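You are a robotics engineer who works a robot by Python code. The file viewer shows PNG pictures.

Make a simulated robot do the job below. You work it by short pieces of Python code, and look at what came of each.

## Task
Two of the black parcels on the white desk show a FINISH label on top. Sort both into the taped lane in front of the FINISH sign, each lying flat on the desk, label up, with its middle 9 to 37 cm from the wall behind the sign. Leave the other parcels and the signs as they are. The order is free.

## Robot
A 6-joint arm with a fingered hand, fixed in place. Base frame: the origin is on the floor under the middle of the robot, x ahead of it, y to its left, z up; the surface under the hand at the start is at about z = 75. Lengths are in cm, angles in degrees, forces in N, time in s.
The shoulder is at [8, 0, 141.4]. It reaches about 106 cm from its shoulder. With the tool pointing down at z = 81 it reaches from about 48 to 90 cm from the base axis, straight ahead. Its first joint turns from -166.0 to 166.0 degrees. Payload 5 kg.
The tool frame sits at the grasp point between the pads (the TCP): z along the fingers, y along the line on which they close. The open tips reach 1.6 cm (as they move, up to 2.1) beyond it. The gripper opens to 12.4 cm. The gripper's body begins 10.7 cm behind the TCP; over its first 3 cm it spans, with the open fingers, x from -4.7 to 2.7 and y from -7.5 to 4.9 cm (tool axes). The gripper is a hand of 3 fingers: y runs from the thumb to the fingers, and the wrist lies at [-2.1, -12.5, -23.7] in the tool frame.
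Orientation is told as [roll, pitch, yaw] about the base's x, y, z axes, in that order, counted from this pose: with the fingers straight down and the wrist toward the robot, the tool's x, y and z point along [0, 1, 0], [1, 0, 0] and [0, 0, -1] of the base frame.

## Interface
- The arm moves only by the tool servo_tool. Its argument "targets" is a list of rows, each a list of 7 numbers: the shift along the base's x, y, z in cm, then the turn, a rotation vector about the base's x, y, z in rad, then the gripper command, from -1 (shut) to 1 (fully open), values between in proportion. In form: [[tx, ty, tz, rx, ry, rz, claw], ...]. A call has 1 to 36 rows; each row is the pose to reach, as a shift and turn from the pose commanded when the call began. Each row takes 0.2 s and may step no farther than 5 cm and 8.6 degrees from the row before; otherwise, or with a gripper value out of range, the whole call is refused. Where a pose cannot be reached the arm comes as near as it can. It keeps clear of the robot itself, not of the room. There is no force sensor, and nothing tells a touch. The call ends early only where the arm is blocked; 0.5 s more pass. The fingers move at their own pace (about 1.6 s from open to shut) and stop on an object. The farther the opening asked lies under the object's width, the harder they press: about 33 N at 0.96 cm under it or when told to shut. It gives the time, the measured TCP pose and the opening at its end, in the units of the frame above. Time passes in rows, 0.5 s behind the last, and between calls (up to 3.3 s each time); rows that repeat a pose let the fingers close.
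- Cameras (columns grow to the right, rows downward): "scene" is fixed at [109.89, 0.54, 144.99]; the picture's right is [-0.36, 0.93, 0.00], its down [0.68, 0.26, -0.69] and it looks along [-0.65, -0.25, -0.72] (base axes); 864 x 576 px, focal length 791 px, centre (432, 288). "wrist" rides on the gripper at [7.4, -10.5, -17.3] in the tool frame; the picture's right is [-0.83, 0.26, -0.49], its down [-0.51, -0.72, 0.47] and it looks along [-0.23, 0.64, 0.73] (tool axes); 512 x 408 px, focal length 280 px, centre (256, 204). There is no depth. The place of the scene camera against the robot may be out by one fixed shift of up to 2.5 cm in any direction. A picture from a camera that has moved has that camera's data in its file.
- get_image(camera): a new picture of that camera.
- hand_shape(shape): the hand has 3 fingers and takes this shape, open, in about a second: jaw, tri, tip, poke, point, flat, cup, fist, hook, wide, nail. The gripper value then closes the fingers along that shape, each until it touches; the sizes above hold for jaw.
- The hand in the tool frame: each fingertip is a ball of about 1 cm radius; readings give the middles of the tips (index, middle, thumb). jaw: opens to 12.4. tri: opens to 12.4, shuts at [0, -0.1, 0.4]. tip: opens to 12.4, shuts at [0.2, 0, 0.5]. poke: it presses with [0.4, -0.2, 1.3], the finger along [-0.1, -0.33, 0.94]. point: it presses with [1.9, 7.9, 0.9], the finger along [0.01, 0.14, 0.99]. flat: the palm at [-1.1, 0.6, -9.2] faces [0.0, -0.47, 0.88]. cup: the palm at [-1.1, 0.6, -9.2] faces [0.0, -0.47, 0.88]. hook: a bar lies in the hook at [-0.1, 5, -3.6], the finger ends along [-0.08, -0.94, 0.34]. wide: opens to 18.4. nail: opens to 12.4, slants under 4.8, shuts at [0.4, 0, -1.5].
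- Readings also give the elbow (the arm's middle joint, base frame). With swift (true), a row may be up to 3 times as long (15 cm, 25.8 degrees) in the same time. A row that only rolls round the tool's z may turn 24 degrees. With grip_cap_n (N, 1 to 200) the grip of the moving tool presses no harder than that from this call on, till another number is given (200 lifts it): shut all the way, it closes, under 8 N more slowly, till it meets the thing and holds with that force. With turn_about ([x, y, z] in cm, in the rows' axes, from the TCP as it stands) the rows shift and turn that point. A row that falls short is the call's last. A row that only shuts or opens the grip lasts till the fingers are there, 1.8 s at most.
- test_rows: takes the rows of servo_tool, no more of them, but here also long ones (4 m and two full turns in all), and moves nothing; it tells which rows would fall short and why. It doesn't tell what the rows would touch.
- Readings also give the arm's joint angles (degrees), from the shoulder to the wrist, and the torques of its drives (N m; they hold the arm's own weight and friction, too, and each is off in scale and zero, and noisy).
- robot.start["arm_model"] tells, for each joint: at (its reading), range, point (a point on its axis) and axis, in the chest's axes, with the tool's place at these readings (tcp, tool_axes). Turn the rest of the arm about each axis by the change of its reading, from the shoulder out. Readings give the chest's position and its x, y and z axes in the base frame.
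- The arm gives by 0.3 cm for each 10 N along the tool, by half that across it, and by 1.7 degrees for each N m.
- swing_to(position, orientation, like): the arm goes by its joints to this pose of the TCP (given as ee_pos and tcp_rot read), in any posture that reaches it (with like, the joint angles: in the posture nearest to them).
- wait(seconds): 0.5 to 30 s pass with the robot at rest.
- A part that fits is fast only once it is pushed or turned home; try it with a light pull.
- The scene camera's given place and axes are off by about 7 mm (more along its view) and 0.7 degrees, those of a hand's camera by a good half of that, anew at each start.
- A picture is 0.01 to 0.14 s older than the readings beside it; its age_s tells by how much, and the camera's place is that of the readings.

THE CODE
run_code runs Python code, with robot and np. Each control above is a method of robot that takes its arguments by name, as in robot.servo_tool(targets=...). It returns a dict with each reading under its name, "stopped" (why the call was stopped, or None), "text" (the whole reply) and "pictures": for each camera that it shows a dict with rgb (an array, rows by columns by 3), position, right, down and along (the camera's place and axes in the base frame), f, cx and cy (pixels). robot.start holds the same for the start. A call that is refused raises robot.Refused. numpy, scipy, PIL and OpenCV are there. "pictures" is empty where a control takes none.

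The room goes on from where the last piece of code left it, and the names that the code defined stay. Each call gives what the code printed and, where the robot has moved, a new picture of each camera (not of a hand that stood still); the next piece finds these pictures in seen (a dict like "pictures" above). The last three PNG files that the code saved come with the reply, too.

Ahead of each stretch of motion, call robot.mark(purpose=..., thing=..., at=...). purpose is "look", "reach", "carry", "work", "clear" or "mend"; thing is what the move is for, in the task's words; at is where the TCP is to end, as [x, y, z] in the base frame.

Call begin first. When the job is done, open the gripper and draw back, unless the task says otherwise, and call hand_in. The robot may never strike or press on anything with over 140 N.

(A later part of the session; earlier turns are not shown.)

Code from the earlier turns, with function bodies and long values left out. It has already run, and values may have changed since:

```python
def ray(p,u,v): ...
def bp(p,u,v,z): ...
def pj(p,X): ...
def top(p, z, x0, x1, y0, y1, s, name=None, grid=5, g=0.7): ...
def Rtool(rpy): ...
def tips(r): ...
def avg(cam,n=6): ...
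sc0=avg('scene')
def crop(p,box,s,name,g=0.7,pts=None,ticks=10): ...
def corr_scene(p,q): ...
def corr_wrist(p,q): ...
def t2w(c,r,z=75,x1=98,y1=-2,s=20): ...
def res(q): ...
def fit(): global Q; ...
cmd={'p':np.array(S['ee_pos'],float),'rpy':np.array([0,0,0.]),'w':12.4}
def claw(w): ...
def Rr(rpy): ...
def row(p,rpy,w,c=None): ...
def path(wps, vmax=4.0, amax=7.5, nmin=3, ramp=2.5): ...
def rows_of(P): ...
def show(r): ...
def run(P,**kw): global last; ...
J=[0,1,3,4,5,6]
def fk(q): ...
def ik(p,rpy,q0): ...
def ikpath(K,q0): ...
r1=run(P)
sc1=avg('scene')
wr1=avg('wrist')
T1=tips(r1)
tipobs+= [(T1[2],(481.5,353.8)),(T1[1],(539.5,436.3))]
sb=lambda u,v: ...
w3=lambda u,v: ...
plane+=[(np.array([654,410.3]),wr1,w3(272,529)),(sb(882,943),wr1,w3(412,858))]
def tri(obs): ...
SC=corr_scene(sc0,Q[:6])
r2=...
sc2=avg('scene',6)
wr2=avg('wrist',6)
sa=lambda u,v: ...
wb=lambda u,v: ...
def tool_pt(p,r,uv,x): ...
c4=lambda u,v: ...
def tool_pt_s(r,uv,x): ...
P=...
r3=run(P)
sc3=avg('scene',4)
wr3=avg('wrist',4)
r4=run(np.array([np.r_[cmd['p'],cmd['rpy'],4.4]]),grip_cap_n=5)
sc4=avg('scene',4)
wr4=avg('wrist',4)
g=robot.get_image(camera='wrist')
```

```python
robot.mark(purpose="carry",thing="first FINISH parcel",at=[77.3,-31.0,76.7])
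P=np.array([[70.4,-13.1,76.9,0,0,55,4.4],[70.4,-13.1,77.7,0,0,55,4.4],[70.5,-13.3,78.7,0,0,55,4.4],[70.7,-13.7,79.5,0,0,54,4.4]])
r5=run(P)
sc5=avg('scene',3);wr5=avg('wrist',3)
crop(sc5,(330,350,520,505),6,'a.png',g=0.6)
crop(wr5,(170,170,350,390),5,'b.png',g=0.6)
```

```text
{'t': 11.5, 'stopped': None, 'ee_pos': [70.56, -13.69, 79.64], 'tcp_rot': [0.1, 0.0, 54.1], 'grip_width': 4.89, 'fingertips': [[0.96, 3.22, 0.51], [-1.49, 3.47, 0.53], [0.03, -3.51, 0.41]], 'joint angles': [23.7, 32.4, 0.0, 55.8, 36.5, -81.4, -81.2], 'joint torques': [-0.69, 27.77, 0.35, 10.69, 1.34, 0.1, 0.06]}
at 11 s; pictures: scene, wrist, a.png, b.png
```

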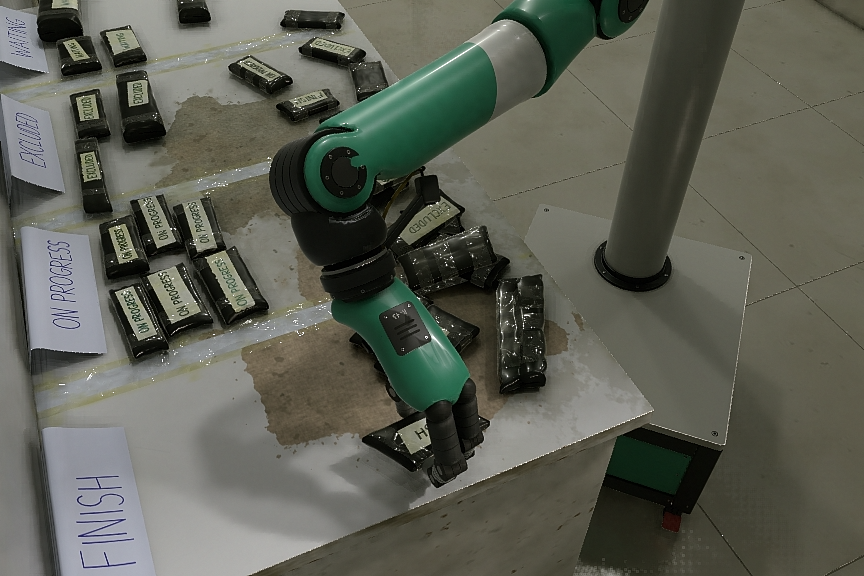

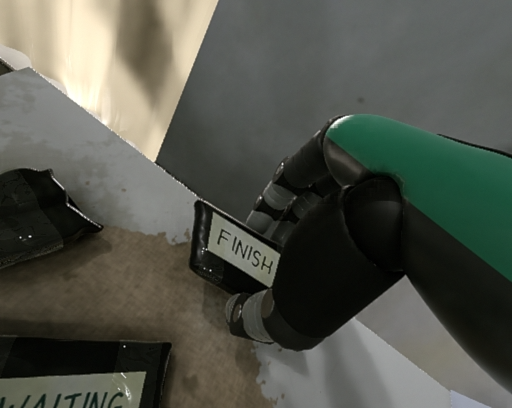

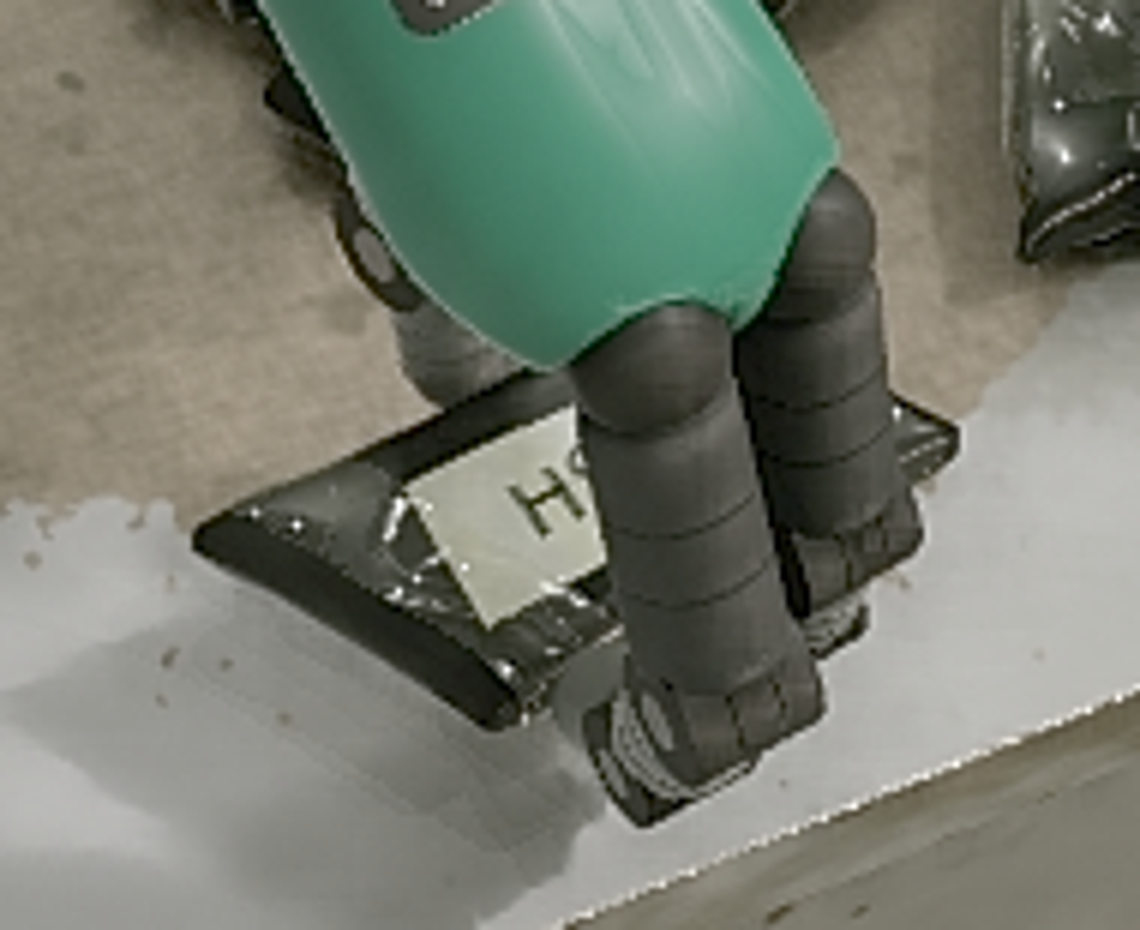

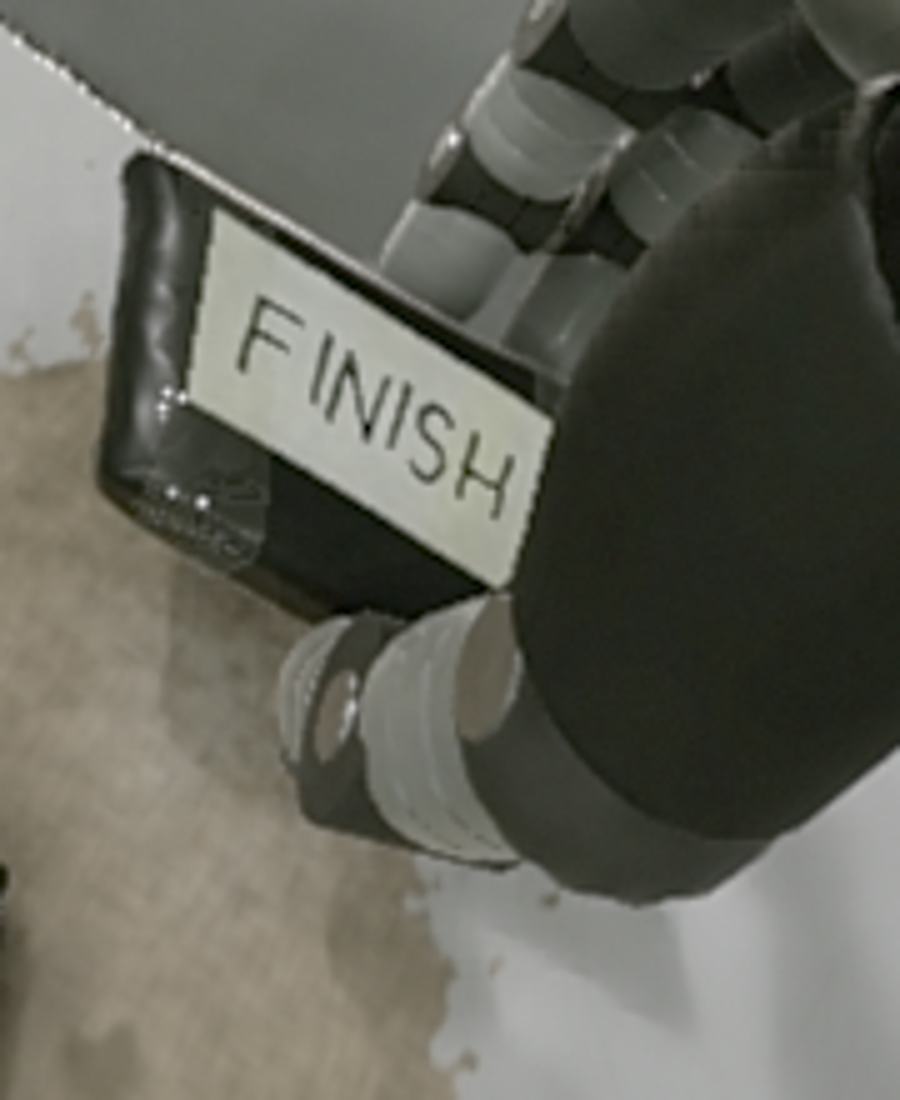

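```python
P=path([([72.6,-19,81],[0,0,25],4.4),([76.6,-29.8,80.3],[0,0,-35],4.4),([77.4,-31.6,78.3],[0,0,-45],4.4),([77.4,-31.6,76.55],[0,0,-45],4.4)],vmax=2.0,amax=7.5,ramp=2.5)
print(len(P));print(P.round(1))
t=robot.test_rows(targets=rows_of(P))['text'];print(t)
if 'every row is in reach' in t:
    r6=run(P)
    sc6=avg('scene',3);wr6=avg('wrist',3)
    crop(sc6,(80,350,340,576),5,'a.png',g=0.7)
    crop(wr6,(170,170,350,390),5,'b.png',g=0.6)
```

```text
17
[[ 70.8 -14.1  79.7   0.    0.   51.9   4.4]
 [ 71.2 -15.   80.    0.    0.   46.8   4.4]
 [ 71.6 -16.3  80.5   0.    0.   39.7   4.4]
 [ 72.1 -17.6  80.9   0.    0.   32.5   4.4]
 [ 72.6 -18.9  81.    0.    0.   25.3   4.4]
 [ 73.  -20.2  81.    0.    0.   18.2   4.4]
 [ 73.5 -21.5  81.    0.    0.   11.    4.4]
 [ 74.  -22.8  80.9   0.    0.    3.9   4.4]
 [ 74.4 -24.1  80.9   0.    0.   -3.3   4.4]
 [ 74.9 -25.4  80.8   0.    0.  -10.5   4.4]
 [ 75.4 -26.7  80.7   0.    0.  -17.6   4.4]
 [ 75.9 -28.   80.6   0.    0.  -24.8   4.4]
 [ 76.4 -29.3  80.4   0.    0.  -32.    4.4]
 [ 76.9 -30.5  79.9   0.    0.  -39.1   4.4]
 [ 77.4 -31.6  78.5   0.    0.  -44.9   4.4]
 [ 77.4 -31.6  77.1   0.    0.  -45.    4.4]
 [ 77.4 -31.6  76.5   0.    0.  -45.    4.4]]
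every row is in reach
fingertips at the last pose, as now bent (base frame): [[80.2, -33.3, 76.1], [78.6, -35.2, 76.1], [74.8, -29.1, 76.2]]
{'t': 15.2, 'stopped': None, 'ee_pos': [77.4, -31.57, 76.67], 'tcp_rot': [0.3, 0.1, -45.0], 'grip_width': 4.89, 'fingertips': [[0.96, 3.22, 0.51], [-1.49, 3.47, 0.53], [0.03, -3.51, 0.41]], 'joint angles': [22.5, 37.1, 0.0, 43.0, -18.0, -46.7, 31.0], 'joint torques': [-1.14, 29.44, 0.38, 11.75, -0.41, 1.21, 0.06]}
at 15 s; pictures: scene, wrist, a.png, b.png
```

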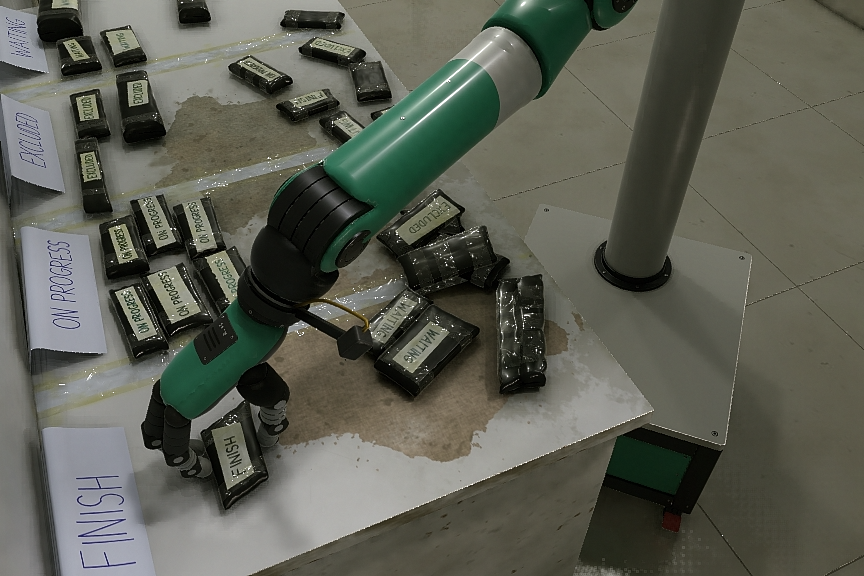

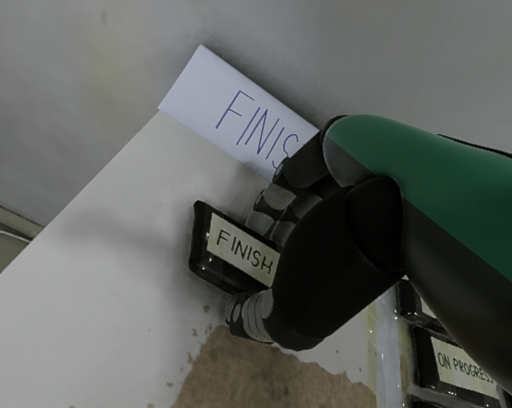

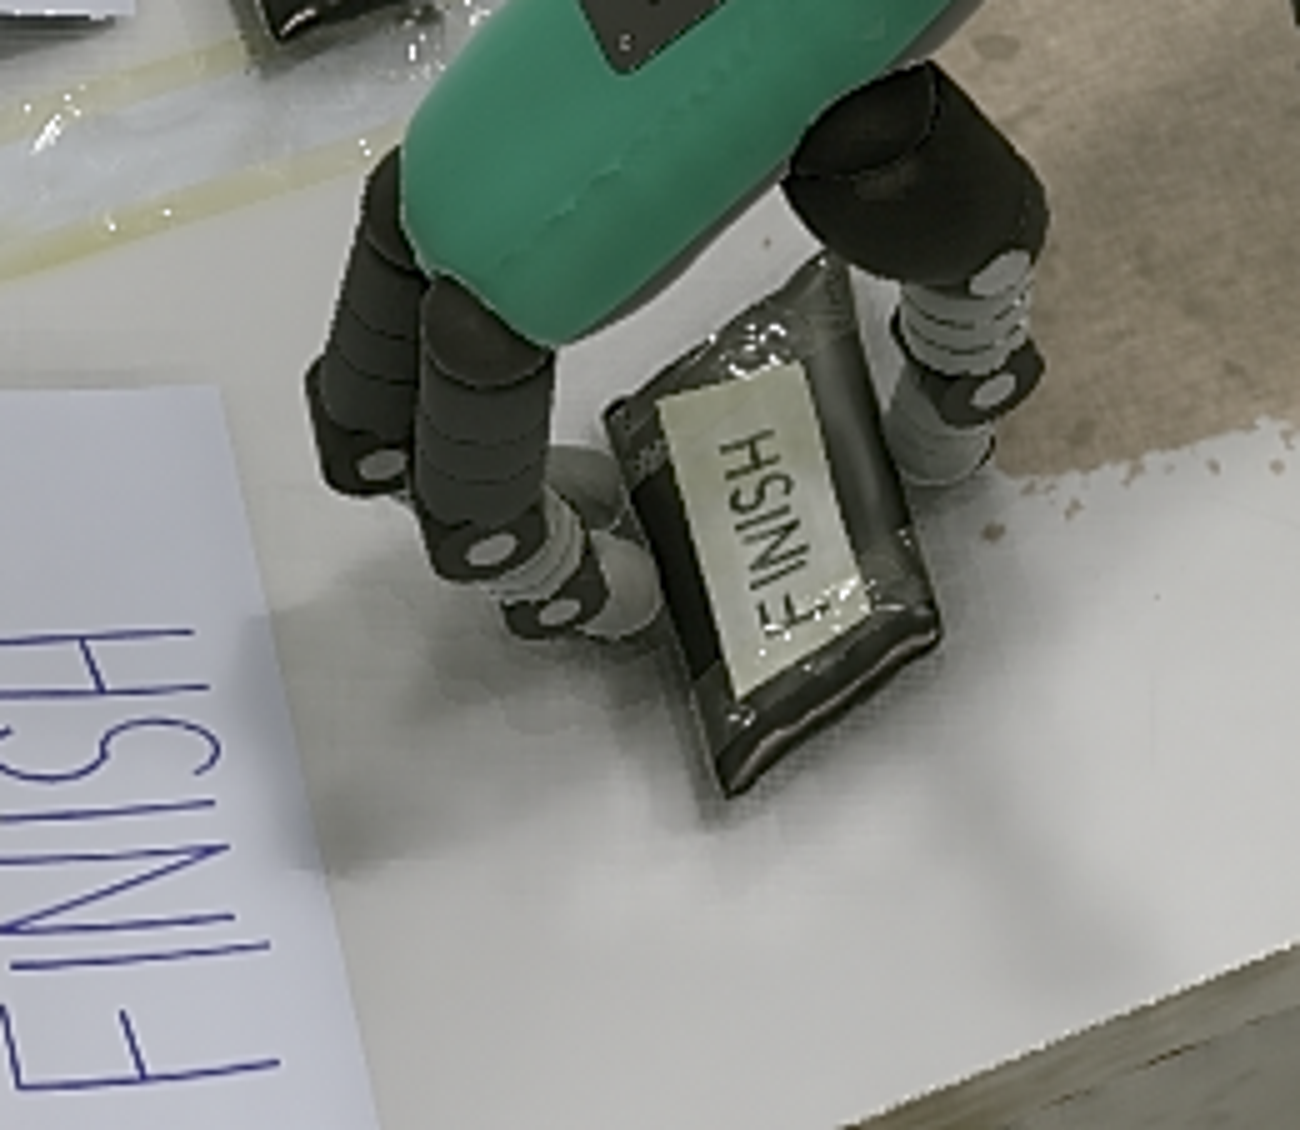

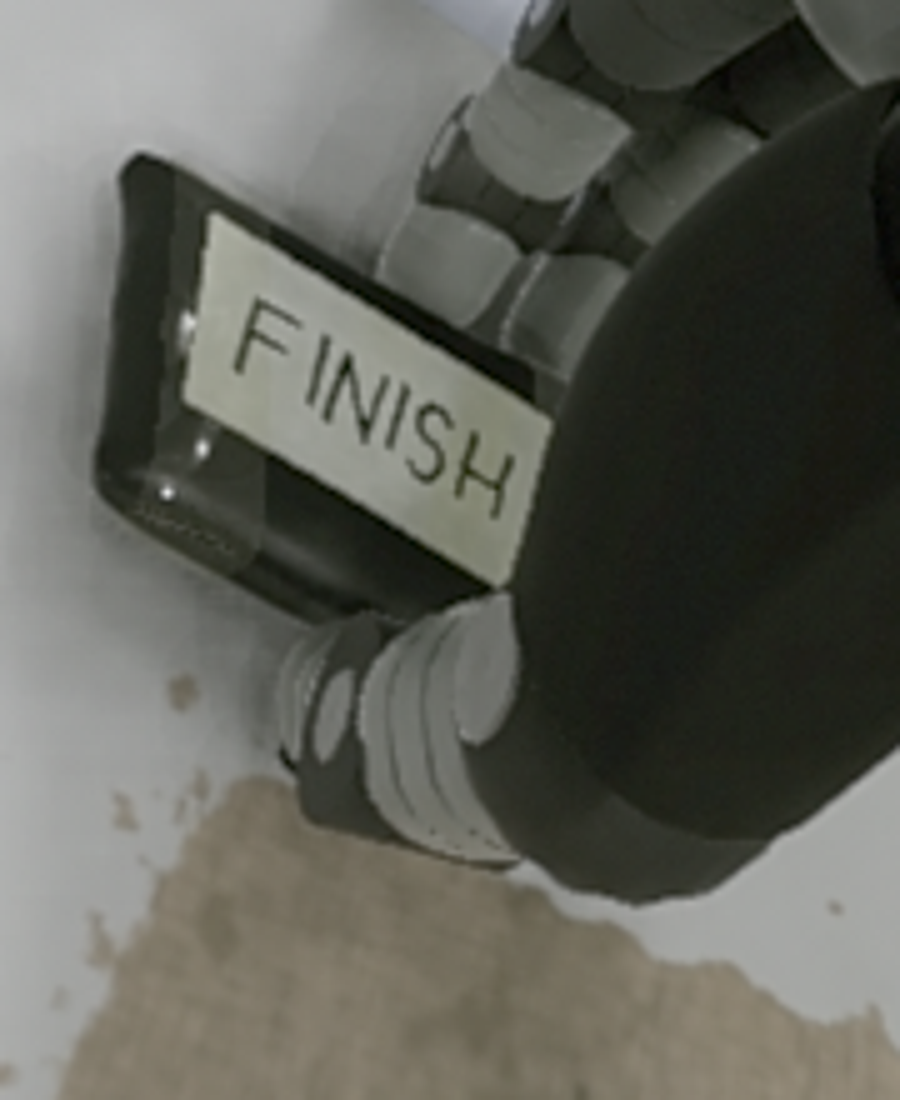

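```python
T6=tips(r6)
print(pj(SC,T6))
tipobs+=[(T6[0],(201.8,467.0)),(T6[2],(268.0,436.4)),(tips(r3)[2],(340+452/7,370+340/7))]
# desk dots seen now by the wrist camera
plane+=[(pj(sc0,t2w(547,459)),wr6,np.array([170+182/5,170+691/5])),(pj(sc0,t2w(708,551)),wr6,np.array([170+836/5,170+908/5]))]
o=fit();print(o.fun.round(1))
ZD=Q[12]
scA=dict(sc0);scA['rgb']=(sc1['rgb']*6+sc2['rgb']*6+sc3['rgb']*4+sc4['rgb']*4+sc6['rgb']*3)/23
SC=corr_scene(scA,Q[:6])
top(SC,ZD+1.3,6,32,-68,-38,40,'a.png',grid=2,g=.6)
crop(scA,(260,70,380,150),11,'b.png',g=0.55)
```

```text
[[203.52701163 469.64169346]
 [195.46422782 450.95083461]
 [267.48204935 437.82172916]]
q [ 2.16 -0.13 -2.58  0.53  2.26 -0.86  0.42  0.46  2.05  0.67 -1.36 -0.09
 76.36]
sd [0.27 0.32 0.26 0.2  0.24 0.16 0.07 0.07 0.1  0.16 0.1  0.14 0.1 ] cost 476.70395383051635 65
[  1.4  -1.6  -3.8   2.2  -2.1  -2.2  -0.6   4.4  -0.1   2.1   1.    1.
   1.3  -3.4   2.7  -2.7  -0.3   3.2   2.    0.2   1.6  -5.6   2.5   4.4
   2.8  12.8  -8.9 -16.4  -0.8  -0.8  -1.1  -0.   -0.4   1.5   0.6   2.5
   1.9   1.6  -1.5   5.9  -1.8   4.9  -0.1   4.1   1.3  -2.1   2.   -1.3
   1.9   2.    1.7   1.6   1.5  -0.1  -1.8   1.2   5.   -1.9   1.7   1.8
   8.2   2.7  -5.5  -0.4   1.9]
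at 15 s; pictures: a.png, b.png
```

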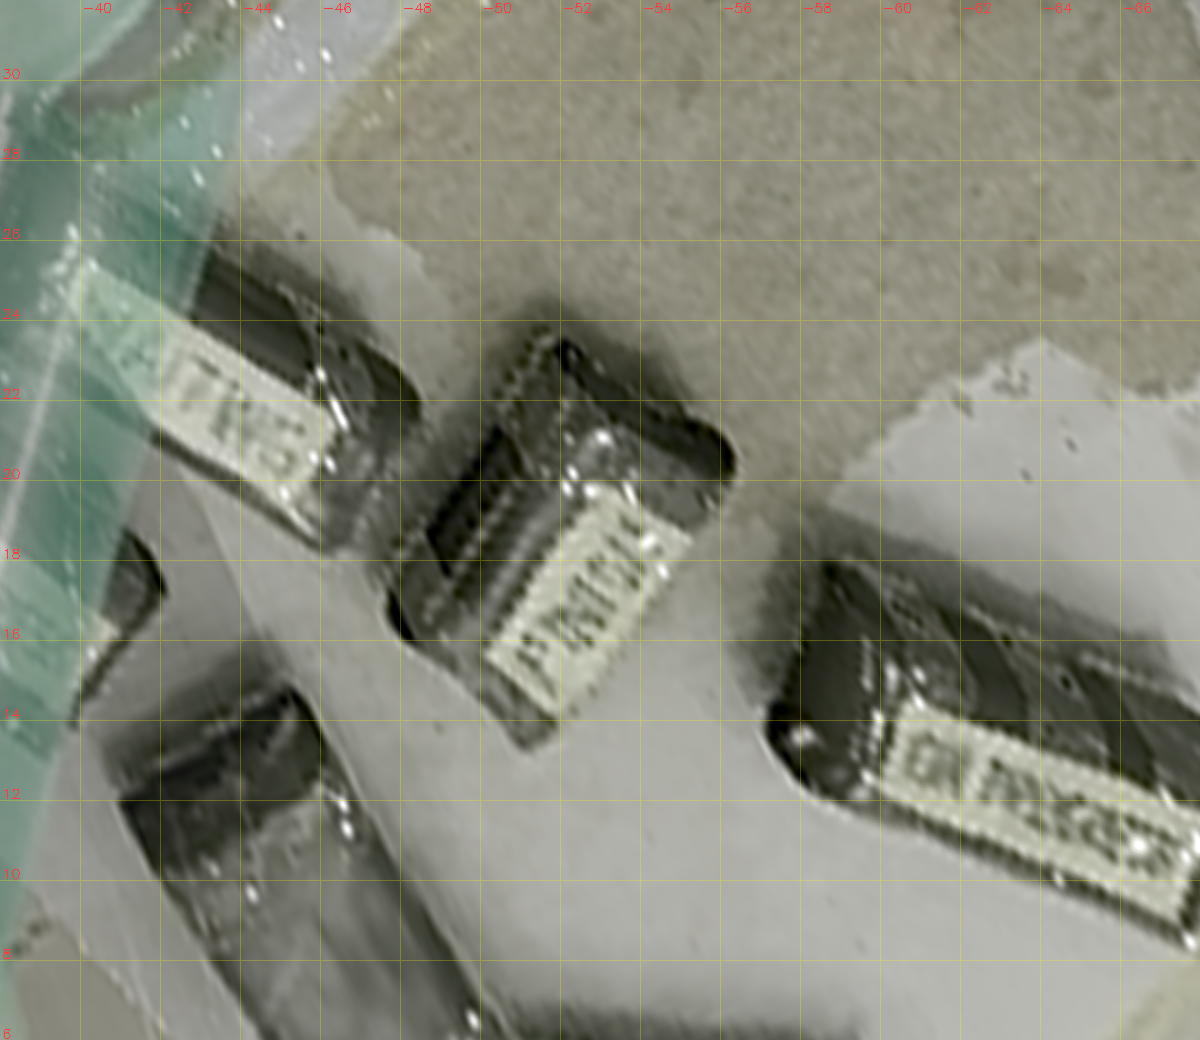

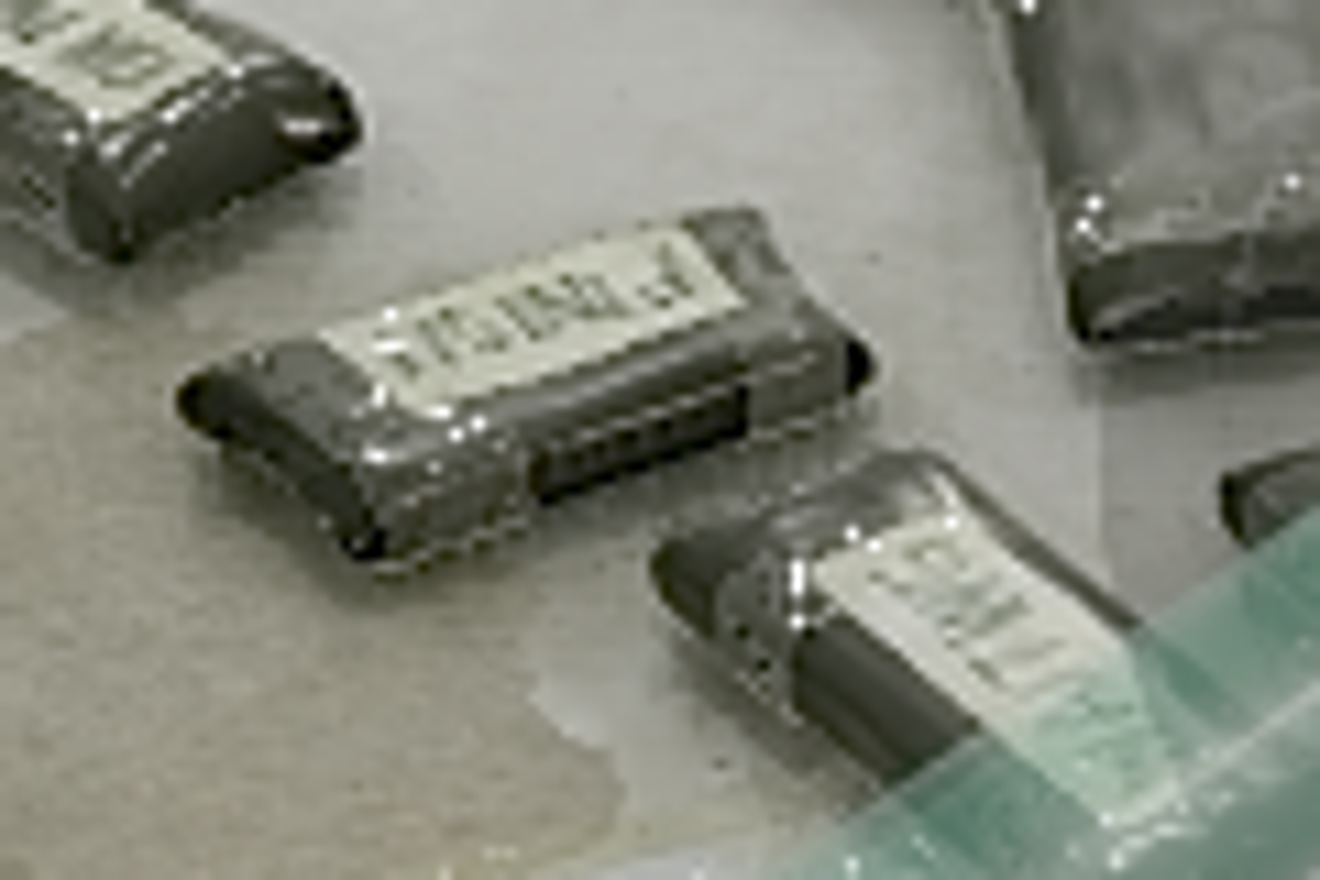

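```python
plane[-1]=(pj(sc0,t2w(648,531)),wr6,np.array([170+836/5,170+908/5]))
o=fit();print(o.fun.round(1))
ZD=Q[12]
scA['rgb']=(sc1['rgb']*6+sc2['rgb']*6+sc6['rgb']*3)/15
SC=corr_scene(scA,Q[:6])
s11=lambda u,v:(260+u/11,70+v/11)
for n,uv,z in [('P2 far-right',(185,400),1.3),('P2 far-left',(368,545),1.3),('P2 near-left',(868,362),1.3),('P2 near-right',(752,215),1.3),
 ('label',(318,330),2.6),('label',(420,412),2.6),('label',(745,305),2.6),('label',(678,225),2.6),('side bottom',(545,505),0.2),('side bottom',(745,435),0.2),
 ('WAIT c1',(655,565),1.3),('WAIT c2',(915,455),1.3),('black c',(1085,330),1.3),('ONPROG c1',(355,130),1.4),('ONPROG c2',(115,255),1.4)]:
    print(n,bp(SC,*s11(*uv),ZD+z).round(2))
top(SC,ZD+1.3,6,32,-68,-38,40,'a.png',grid=2,g=.6)
```

```text
q [ 1.720e+00  2.000e-01 -3.860e+00  6.000e-02  3.280e+00 -2.600e-01
  3.200e-01  1.270e+00  3.220e+00  2.100e+00 -1.790e+00  1.180e+00
  7.821e+01]
sd [0.26 0.31 0.26 0.2  0.24 0.16 0.06 0.06 0.09 0.15 0.1  0.13 0.09] cost 1397.0375156496548 65
[  1.   -4.2  -5.9   5.3  -6.8  -1.5   1.4   6.7   3.2   2.2   3.7  -0.1
  -2.4  -5.4  -0.7  -4.6   3.8   4.5   6.7  -2.8  -0.2 -10.1   9.8  10.5
  13.3   9.9 -27.6  -9.5  -1.7   1.1  -2.    1.9   0.2   4.    1.8   7.3
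   3.4   7.2  -3.2  10.8  -2.6   9.8   0.4   9.4   3.4  -4.9   5.1  -3.8
   4.3  -0.4   5.1  -0.5   1.2   0.1  -2.8   0.1   7.3  -0.6   1.3   5.1
  12.9   8.4  -7.2   4.7   4.6]
P2 far-right [ 21.33 -56.37  79.51]
P2 far-left [ 23.68 -52.36  79.51]
P2 near-left [ 16.88 -48.28  79.51]
P2 near-right [ 13.89 -51.49  79.51]
label [ 20.95 -54.4   80.81]
label [ 22.32 -52.16  80.81]
label [ 18.16 -49.42  80.81]
label [ 16.58 -51.2   80.81]
side bottom [ 20.29 -51.57  78.41]
side bottom [ 17.6  -49.87  78.41]
WAIT c1 [ 22.68 -48.63  79.51]
WAIT c2 [ 18.84 -46.65  79.51]
black c [ 14.96 -45.9   79.51]
ONPROG c1 [ 14.05 -57.62  79.61]
ONPROG c2 [ 18.43 -59.03  79.61]
at 15 s; pictures: a.png
```

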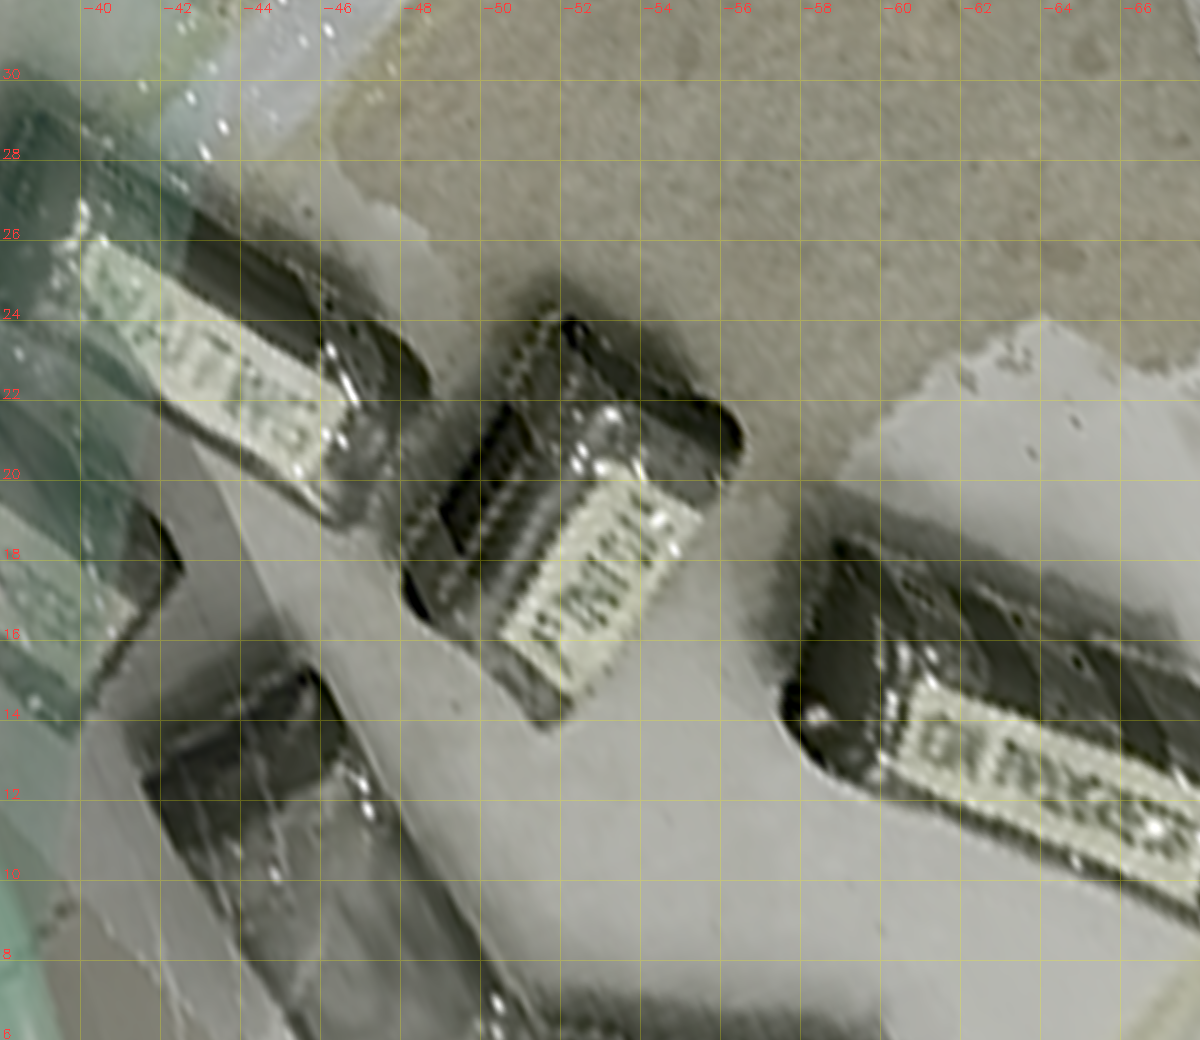

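```python
plane=plane[:-2]
o=fit();print(o.fun.round(1))
ZD=Q[12];SC=corr_scene(scA,Q[:6]);W6=corr_wrist(wr6,Q[6:12])
top(corr_scene(sc0,Q[:6]),ZD,62,90,-48,-14,30,'a.png',grid=2,g=.8)
top(W6,ZD,62,90,-48,-14,30,'b.png',grid=2,g=.8)
print({k:v for k,v in wr6.items() if k!='rgb'})
```

```text
q [ 8.200e-01  1.150e+00 -2.600e-01  4.700e-01  1.300e-01 -2.000e-02
 -8.000e-02  2.000e-01  6.800e-01  1.000e-01  2.200e-01 -2.200e-01
  7.489e+01]
sd [0.29 0.35 0.28 0.21 0.26 0.17 0.1  0.11 0.13 0.21 0.17 0.15 0.13] cost 17.961087816062694 61
[-0.3  0.4  0.2  0.2  0.3 -0.5  1.2  0.9 -0.4 -0.2  0.1 -0.1 -0.3  0.1
  1.5  0.6 -0.3 -0.6 -1.5 -0.7 -0.3 -0.2  0.2 -0.  -0.6 -0.2 -0.4  0.5
 -0.3  0.6 -0.6 -0.1 -0.7 -0.9  0.9  0.9 -0.3  0.4 -0.1 -0.1 -0.5 -1.4
 -0.7 -1.2  0.6  2.  -0.7  1.   0.6  0.8 -0.2  1.   0.3 -0.  -0.3  0.8
  2.7  0.4  0.9 -0.9 -0.2]
{'position': array([ 75.04, -19.13,  94.2 ]), 'right': array([-0.4021, -0.7752,  0.4873]), 'down': array([-0.8674,  0.1522, -0.4736]), 'along': array([ 0.2929, -0.6131, -0.7336]), 'f': 279.9, 'cx': 256.0, 'cy': 204.0, 'age_s': 0.048}
at 15 s; pictures: a.png, b.png
```

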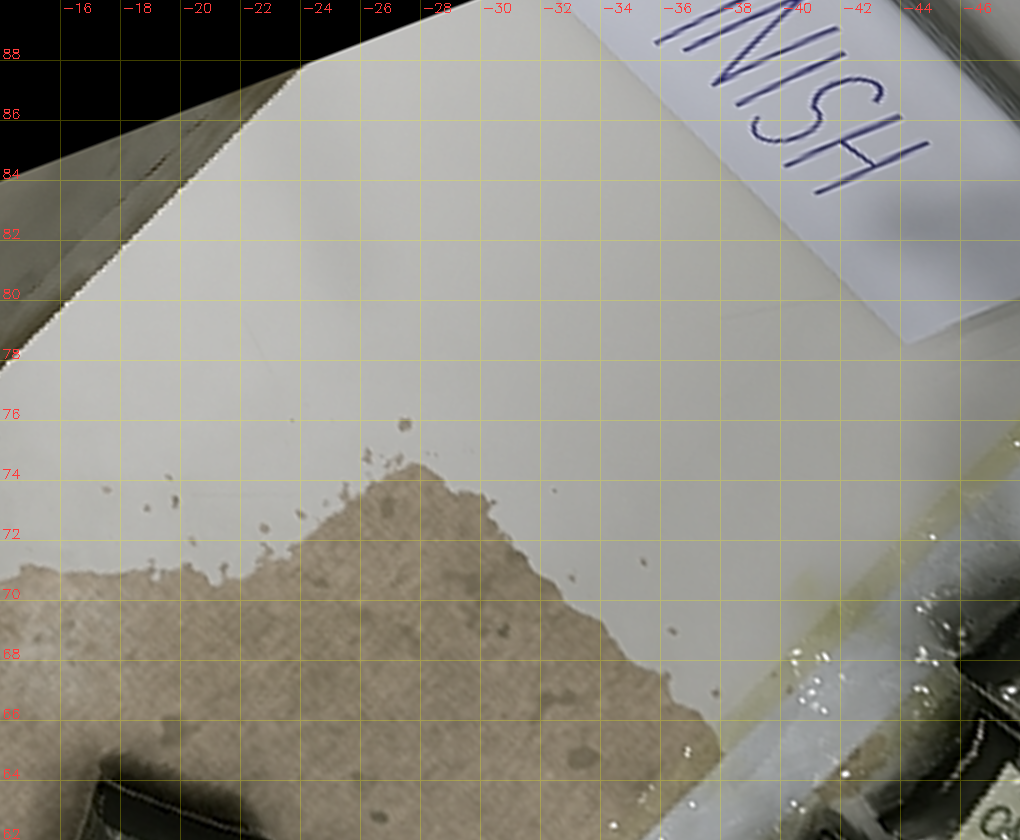

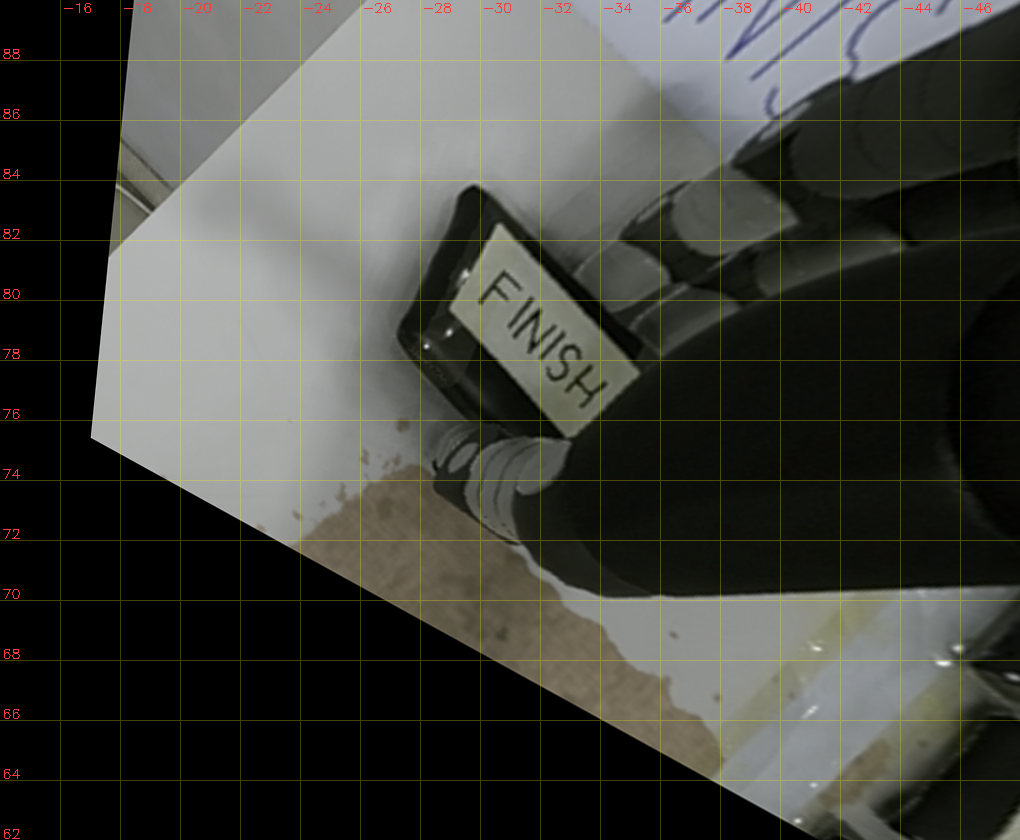

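```python
plane+=[(pj(sc0,t2w(547,459)),wr6,np.array([170+182/5,170+691/5])),(pj(sc0,t2w(727,598)),wr6,np.array([170+836/5,170+908/5]))]
o=fit();ZD=Q[12];SC=corr_scene(scA,Q[:6])
for n,uv,z in [('P2 far-right',(185,400),1.3),('P2 far-left',(368,545),1.3),('P2 near-left',(868,362),1.3),('P2 near-right',(752,215),1.3),
 ('label',(318,330),2.5),('label',(420,412),2.5),('label',(745,305),2.5),('label',(678,225),2.5),('side bottom',(545,505),0.2),('side bottom',(745,435),0.2),
 ('WAIT c1',(655,565),1.3),('WAIT c2',(915,455),1.3),('black c',(1085,330),1.3),('ONPROG c1',(355,130),1.4),('ONPROG c2',(115,255),1.4)]:
    print(n,bp(SC,*s11(*uv),ZD+z).round(2))
top(SC,ZD+1.3,6,32,-68,-38,40,'a.png',grid=2,g=.6)
q6=[r6['joint angles'][j] for j in J]
ikpath([[77.4,-31.6,77,-45],[70,-34,87,-50],[22,-52,87,-125],[20,-52,77,-125],[70,-24.5,77,-45]],q6)
ikpath([[77.4,-31.6,77,-45],[70,-34,87,-45],[22,-52,87,-36],[20,-52,77,-36],[70,-24.5,77,-45]],q6)
ikpath([[77.4,-31.6,77,-45],[70,-34,87,-35],[22,-52,87,55],[20,-52,77,55],[70,-24.5,77,-45]],q6)
```

```text
q [ 8.900e-01  1.130e+00 -3.700e-01  4.700e-01  2.400e-01 -4.000e-02
 -1.000e-02  2.200e-01  7.800e-01  1.700e-01  8.000e-02 -1.800e-01
  7.499e+01]
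sd [0.28 0.32 0.26 0.2  0.24 0.16 0.07 0.08 0.11 0.16 0.1  0.14 0.1 ] cost 19.115783763497753 65
P2 far-right [ 22.03 -56.68  76.29]
P2 far-left [ 24.22 -52.69  76.29]
P2 near-left [ 17.69 -48.28  76.29]
P2 near-right [ 14.91 -51.43  76.29]
label [ 21.4  -54.78  77.49]
label [ 22.67 -52.55  77.49]
label [ 18.68 -49.59  77.49]
label [ 17.2  -51.34  77.49]
side bottom [ 21.06 -51.73  75.19]
side bottom [ 18.49 -49.9   75.19]
WAIT c1 [ 23.21 -48.85  76.29]
WAIT c2 [ 19.53 -46.69  76.29]
black c [ 15.85 -45.79  76.29]
ONPROG c1 [ 15.14 -57.64  76.39]
ONPROG c2 [ 19.29 -59.26  76.39]
[ 70. -34.  87. -50.] [ 26.  26.  78. -15. -70.  25.] 0.0
[  22.  -52.   87. -125.] [ 64.   8. 104. -32. -91.  54.] 0.0
[  20.  -52.   77. -125.] [ 67.   4.  92. -32. -77.  60.] 0.0
[ 70.  -24.5  77.  -45. ] [ 18.  19.  72. -18. -59.  31.] 0.0
[ 70. -34.  87. -45.] [ 27.  26.  78. -11. -69.  18.] 0.0
[ 22. -52.  87. -36.] [ 87.  10. 102.  28. -86. -46.] 0.0
[ 20. -52.  77. -36.] [ 89.   8.  88.  30. -74. -56.] 0.0
[ 70.  -24.5  77.  -45. ] [ 18.  19.  72. -18. -59.  31.] 0.0
[ 70. -34.  87. -35.] [ 30.  26.  79.  -4. -67.   6.] 0.0
[ 22. -52.  87.  55.] [  82.   35.   63.   29. -123. -127.] 0.0
[ 20. -52.  77.  55.] [  84.   37.   44.   25. -109. -137.] 0.0
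[ 70.  -24.5  77.  -45. ] [ 18.  19.  72. -18. -59.  31.] 0.0
at 15 s; pictures: a.png
```

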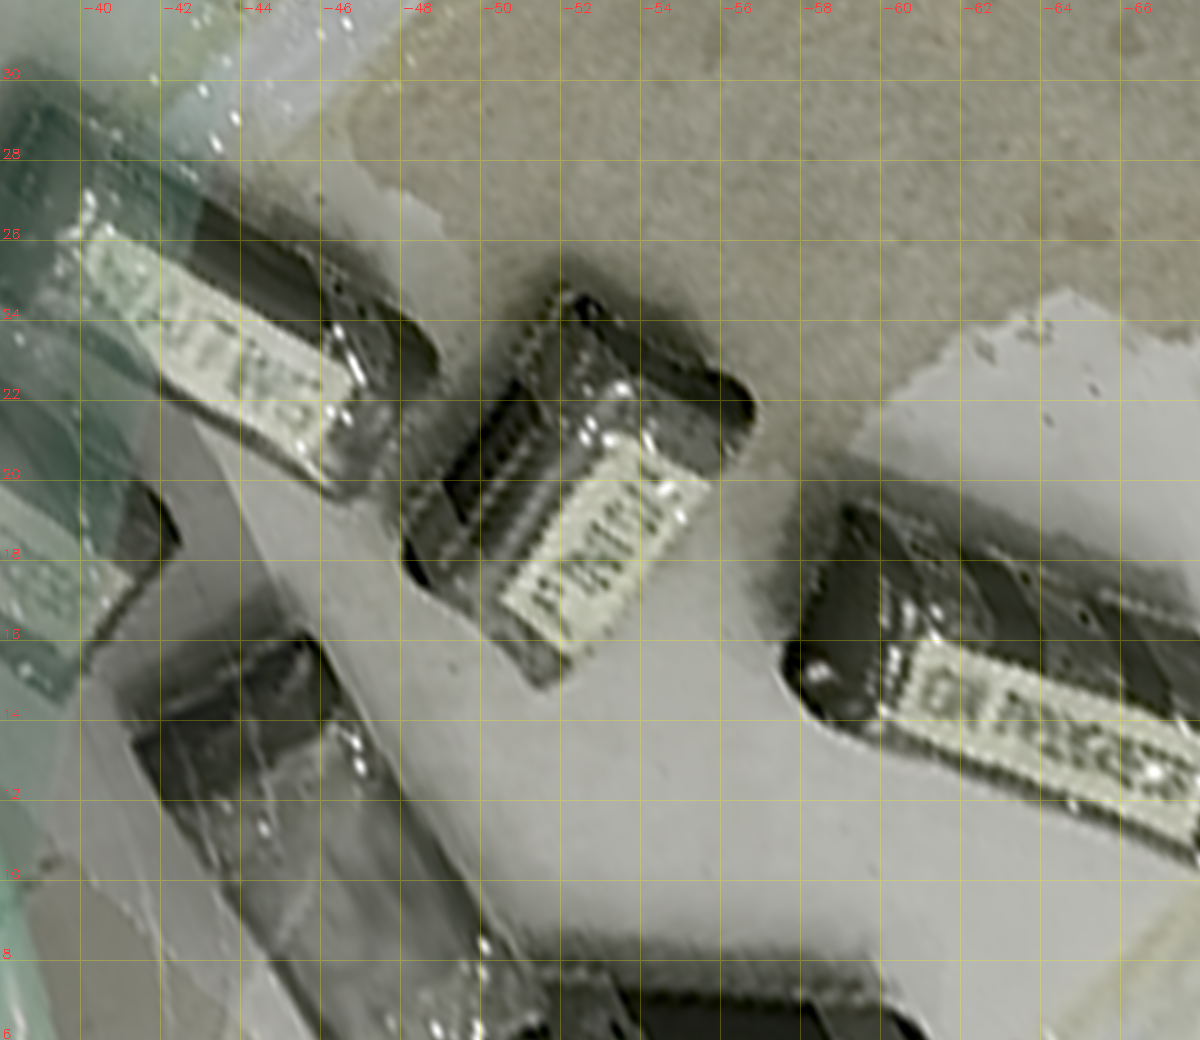

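```python
P=path([([77.2,-31.6,81],[0,0,-45],7),([68,-35.5,87.5],[0,0,-58],7),([32,-49.5,88],[0,0,-112],6.0),([20.2,-53.1,83.5],[0,0,-125],6.0)],vmax=4.2,amax=7.5,ramp=2.5)
P[:,6]=np.where(np.arange(len(P))<8,7.0,6.0)
print(len(P));print(P.round(1))
t=robot.test_rows(targets=rows_of(P))['text'];print(t)
if 'every row is in reach' in t:
    robot.mark(purpose="clear",thing="first FINISH parcel",at=[77.4,-31.6,76.6])
    run(np.array([np.r_[cmd['p'],cmd['rpy'],7.0]]))
    robot.mark(purpose="reach",thing="second FINISH parcel",at=[20.2,-53.1,76.6])
    r7=run(P)
    sc7=avg('scene',4);wr7=avg('wrist',6)
    W7=corr_wrist(wr7,Q[6:12])
    crop(wr7,(90,200,330,408),5,'a.png',g=0.6)
    top(W7,ZD+1.2,10,30,-64,-42,50,'b.png',grid=2,g=.6)
    crop(sc7,(240,30,400,170),8,'c.png',g=0.6,pts=pj(SC,tips(r7)))
```

```text
19
[[  77.4  -31.6   77.8    0.     0.   -45.     7. ]
 [  77.2  -31.6   80.6    0.     0.   -45.     7. ]
 [  75.4  -32.3   84.     0.     0.   -47.4    7. ]
 [  72.3  -33.7   86.2    0.     0.   -51.8    7. ]
 [  68.7  -35.2   87.4    0.     0.   -56.9    7. ]
 [  65.   -36.7   87.6    0.     0.   -62.4    7. ]
 [  61.2  -38.3   87.7    0.     0.   -68.2    7. ]
 [  57.5  -39.8   87.8    0.     0.   -74.1    7. ]
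 [  53.7  -41.3   87.9    0.     0.   -80.1    6. ]
 [  50.   -42.8   87.9    0.     0.   -86.     6. ]
 [  46.2  -44.3   87.9    0.     0.   -91.9    6. ]
 [  42.4  -45.8   88.     0.     0.   -97.6    6. ]
 [  38.6  -47.2   88.     0.     0.  -103.2    6. ]
 [  34.8  -48.5   88.     0.     0.  -108.4    6. ]
 [  31.   -49.8   87.9    0.     0.  -113.3    6. ]
 [  27.2  -51.    87.     0.     0.  -117.6    6. ]
 [  23.7  -52.1   85.3    0.     0.  -121.4    6. ]
 [  21.3  -52.8   84.     0.     0.  -123.9    6. ]
 [  20.2  -53.1   83.5    0.     0.  -125.     6. ]]
every row is in reach
fingertips at the last pose, as now bent (base frame): [[18.9, -56.3, 83.1], [16.7, -55.1, 83.1], [22.1, -50.3, 83.2]]
{'t': 16.5, 'stopped': None, 'ee_pos': [77.37, -31.55, 76.63], 'tcp_rot': [0.4, 0.0, -44.8], 'grip_width': 6.84, 'fingertips': [[0.85, 4.47, 0.5], [-1.62, 4.53, 0.47], [-0.04, -4.64, 0.35]], 'joint angles': [22.5, 37.0, 0.0, 43.1, -18.0, -46.6, 30.9], 'joint torques': [-0.77, 29.73, 0.75, 12.05, -0.34, 1.27, 0.1]}
{'t': 20.8, 'stopped': None, 'ee_pos': [20.12, -52.97, 83.48], 'tcp_rot': [-0.1, 0.3, -125.0], 'grip_width': 5.9, 'fingertips': [[0.91, 4.01, 0.48], [-1.55, 3.93, 0.52], [0.01, -4.07, 0.43]], 'joint angles': [67.3, 6.8, 0.0, 99.8, -30.5, -85.5, 54.4], 'joint torques': [-1.01, 17.21, 0.41, 11.32, -1.08, 0.99, 0.11]}
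at 21 s; pictures: scene, wrist, a.png, b.png, c.png
```

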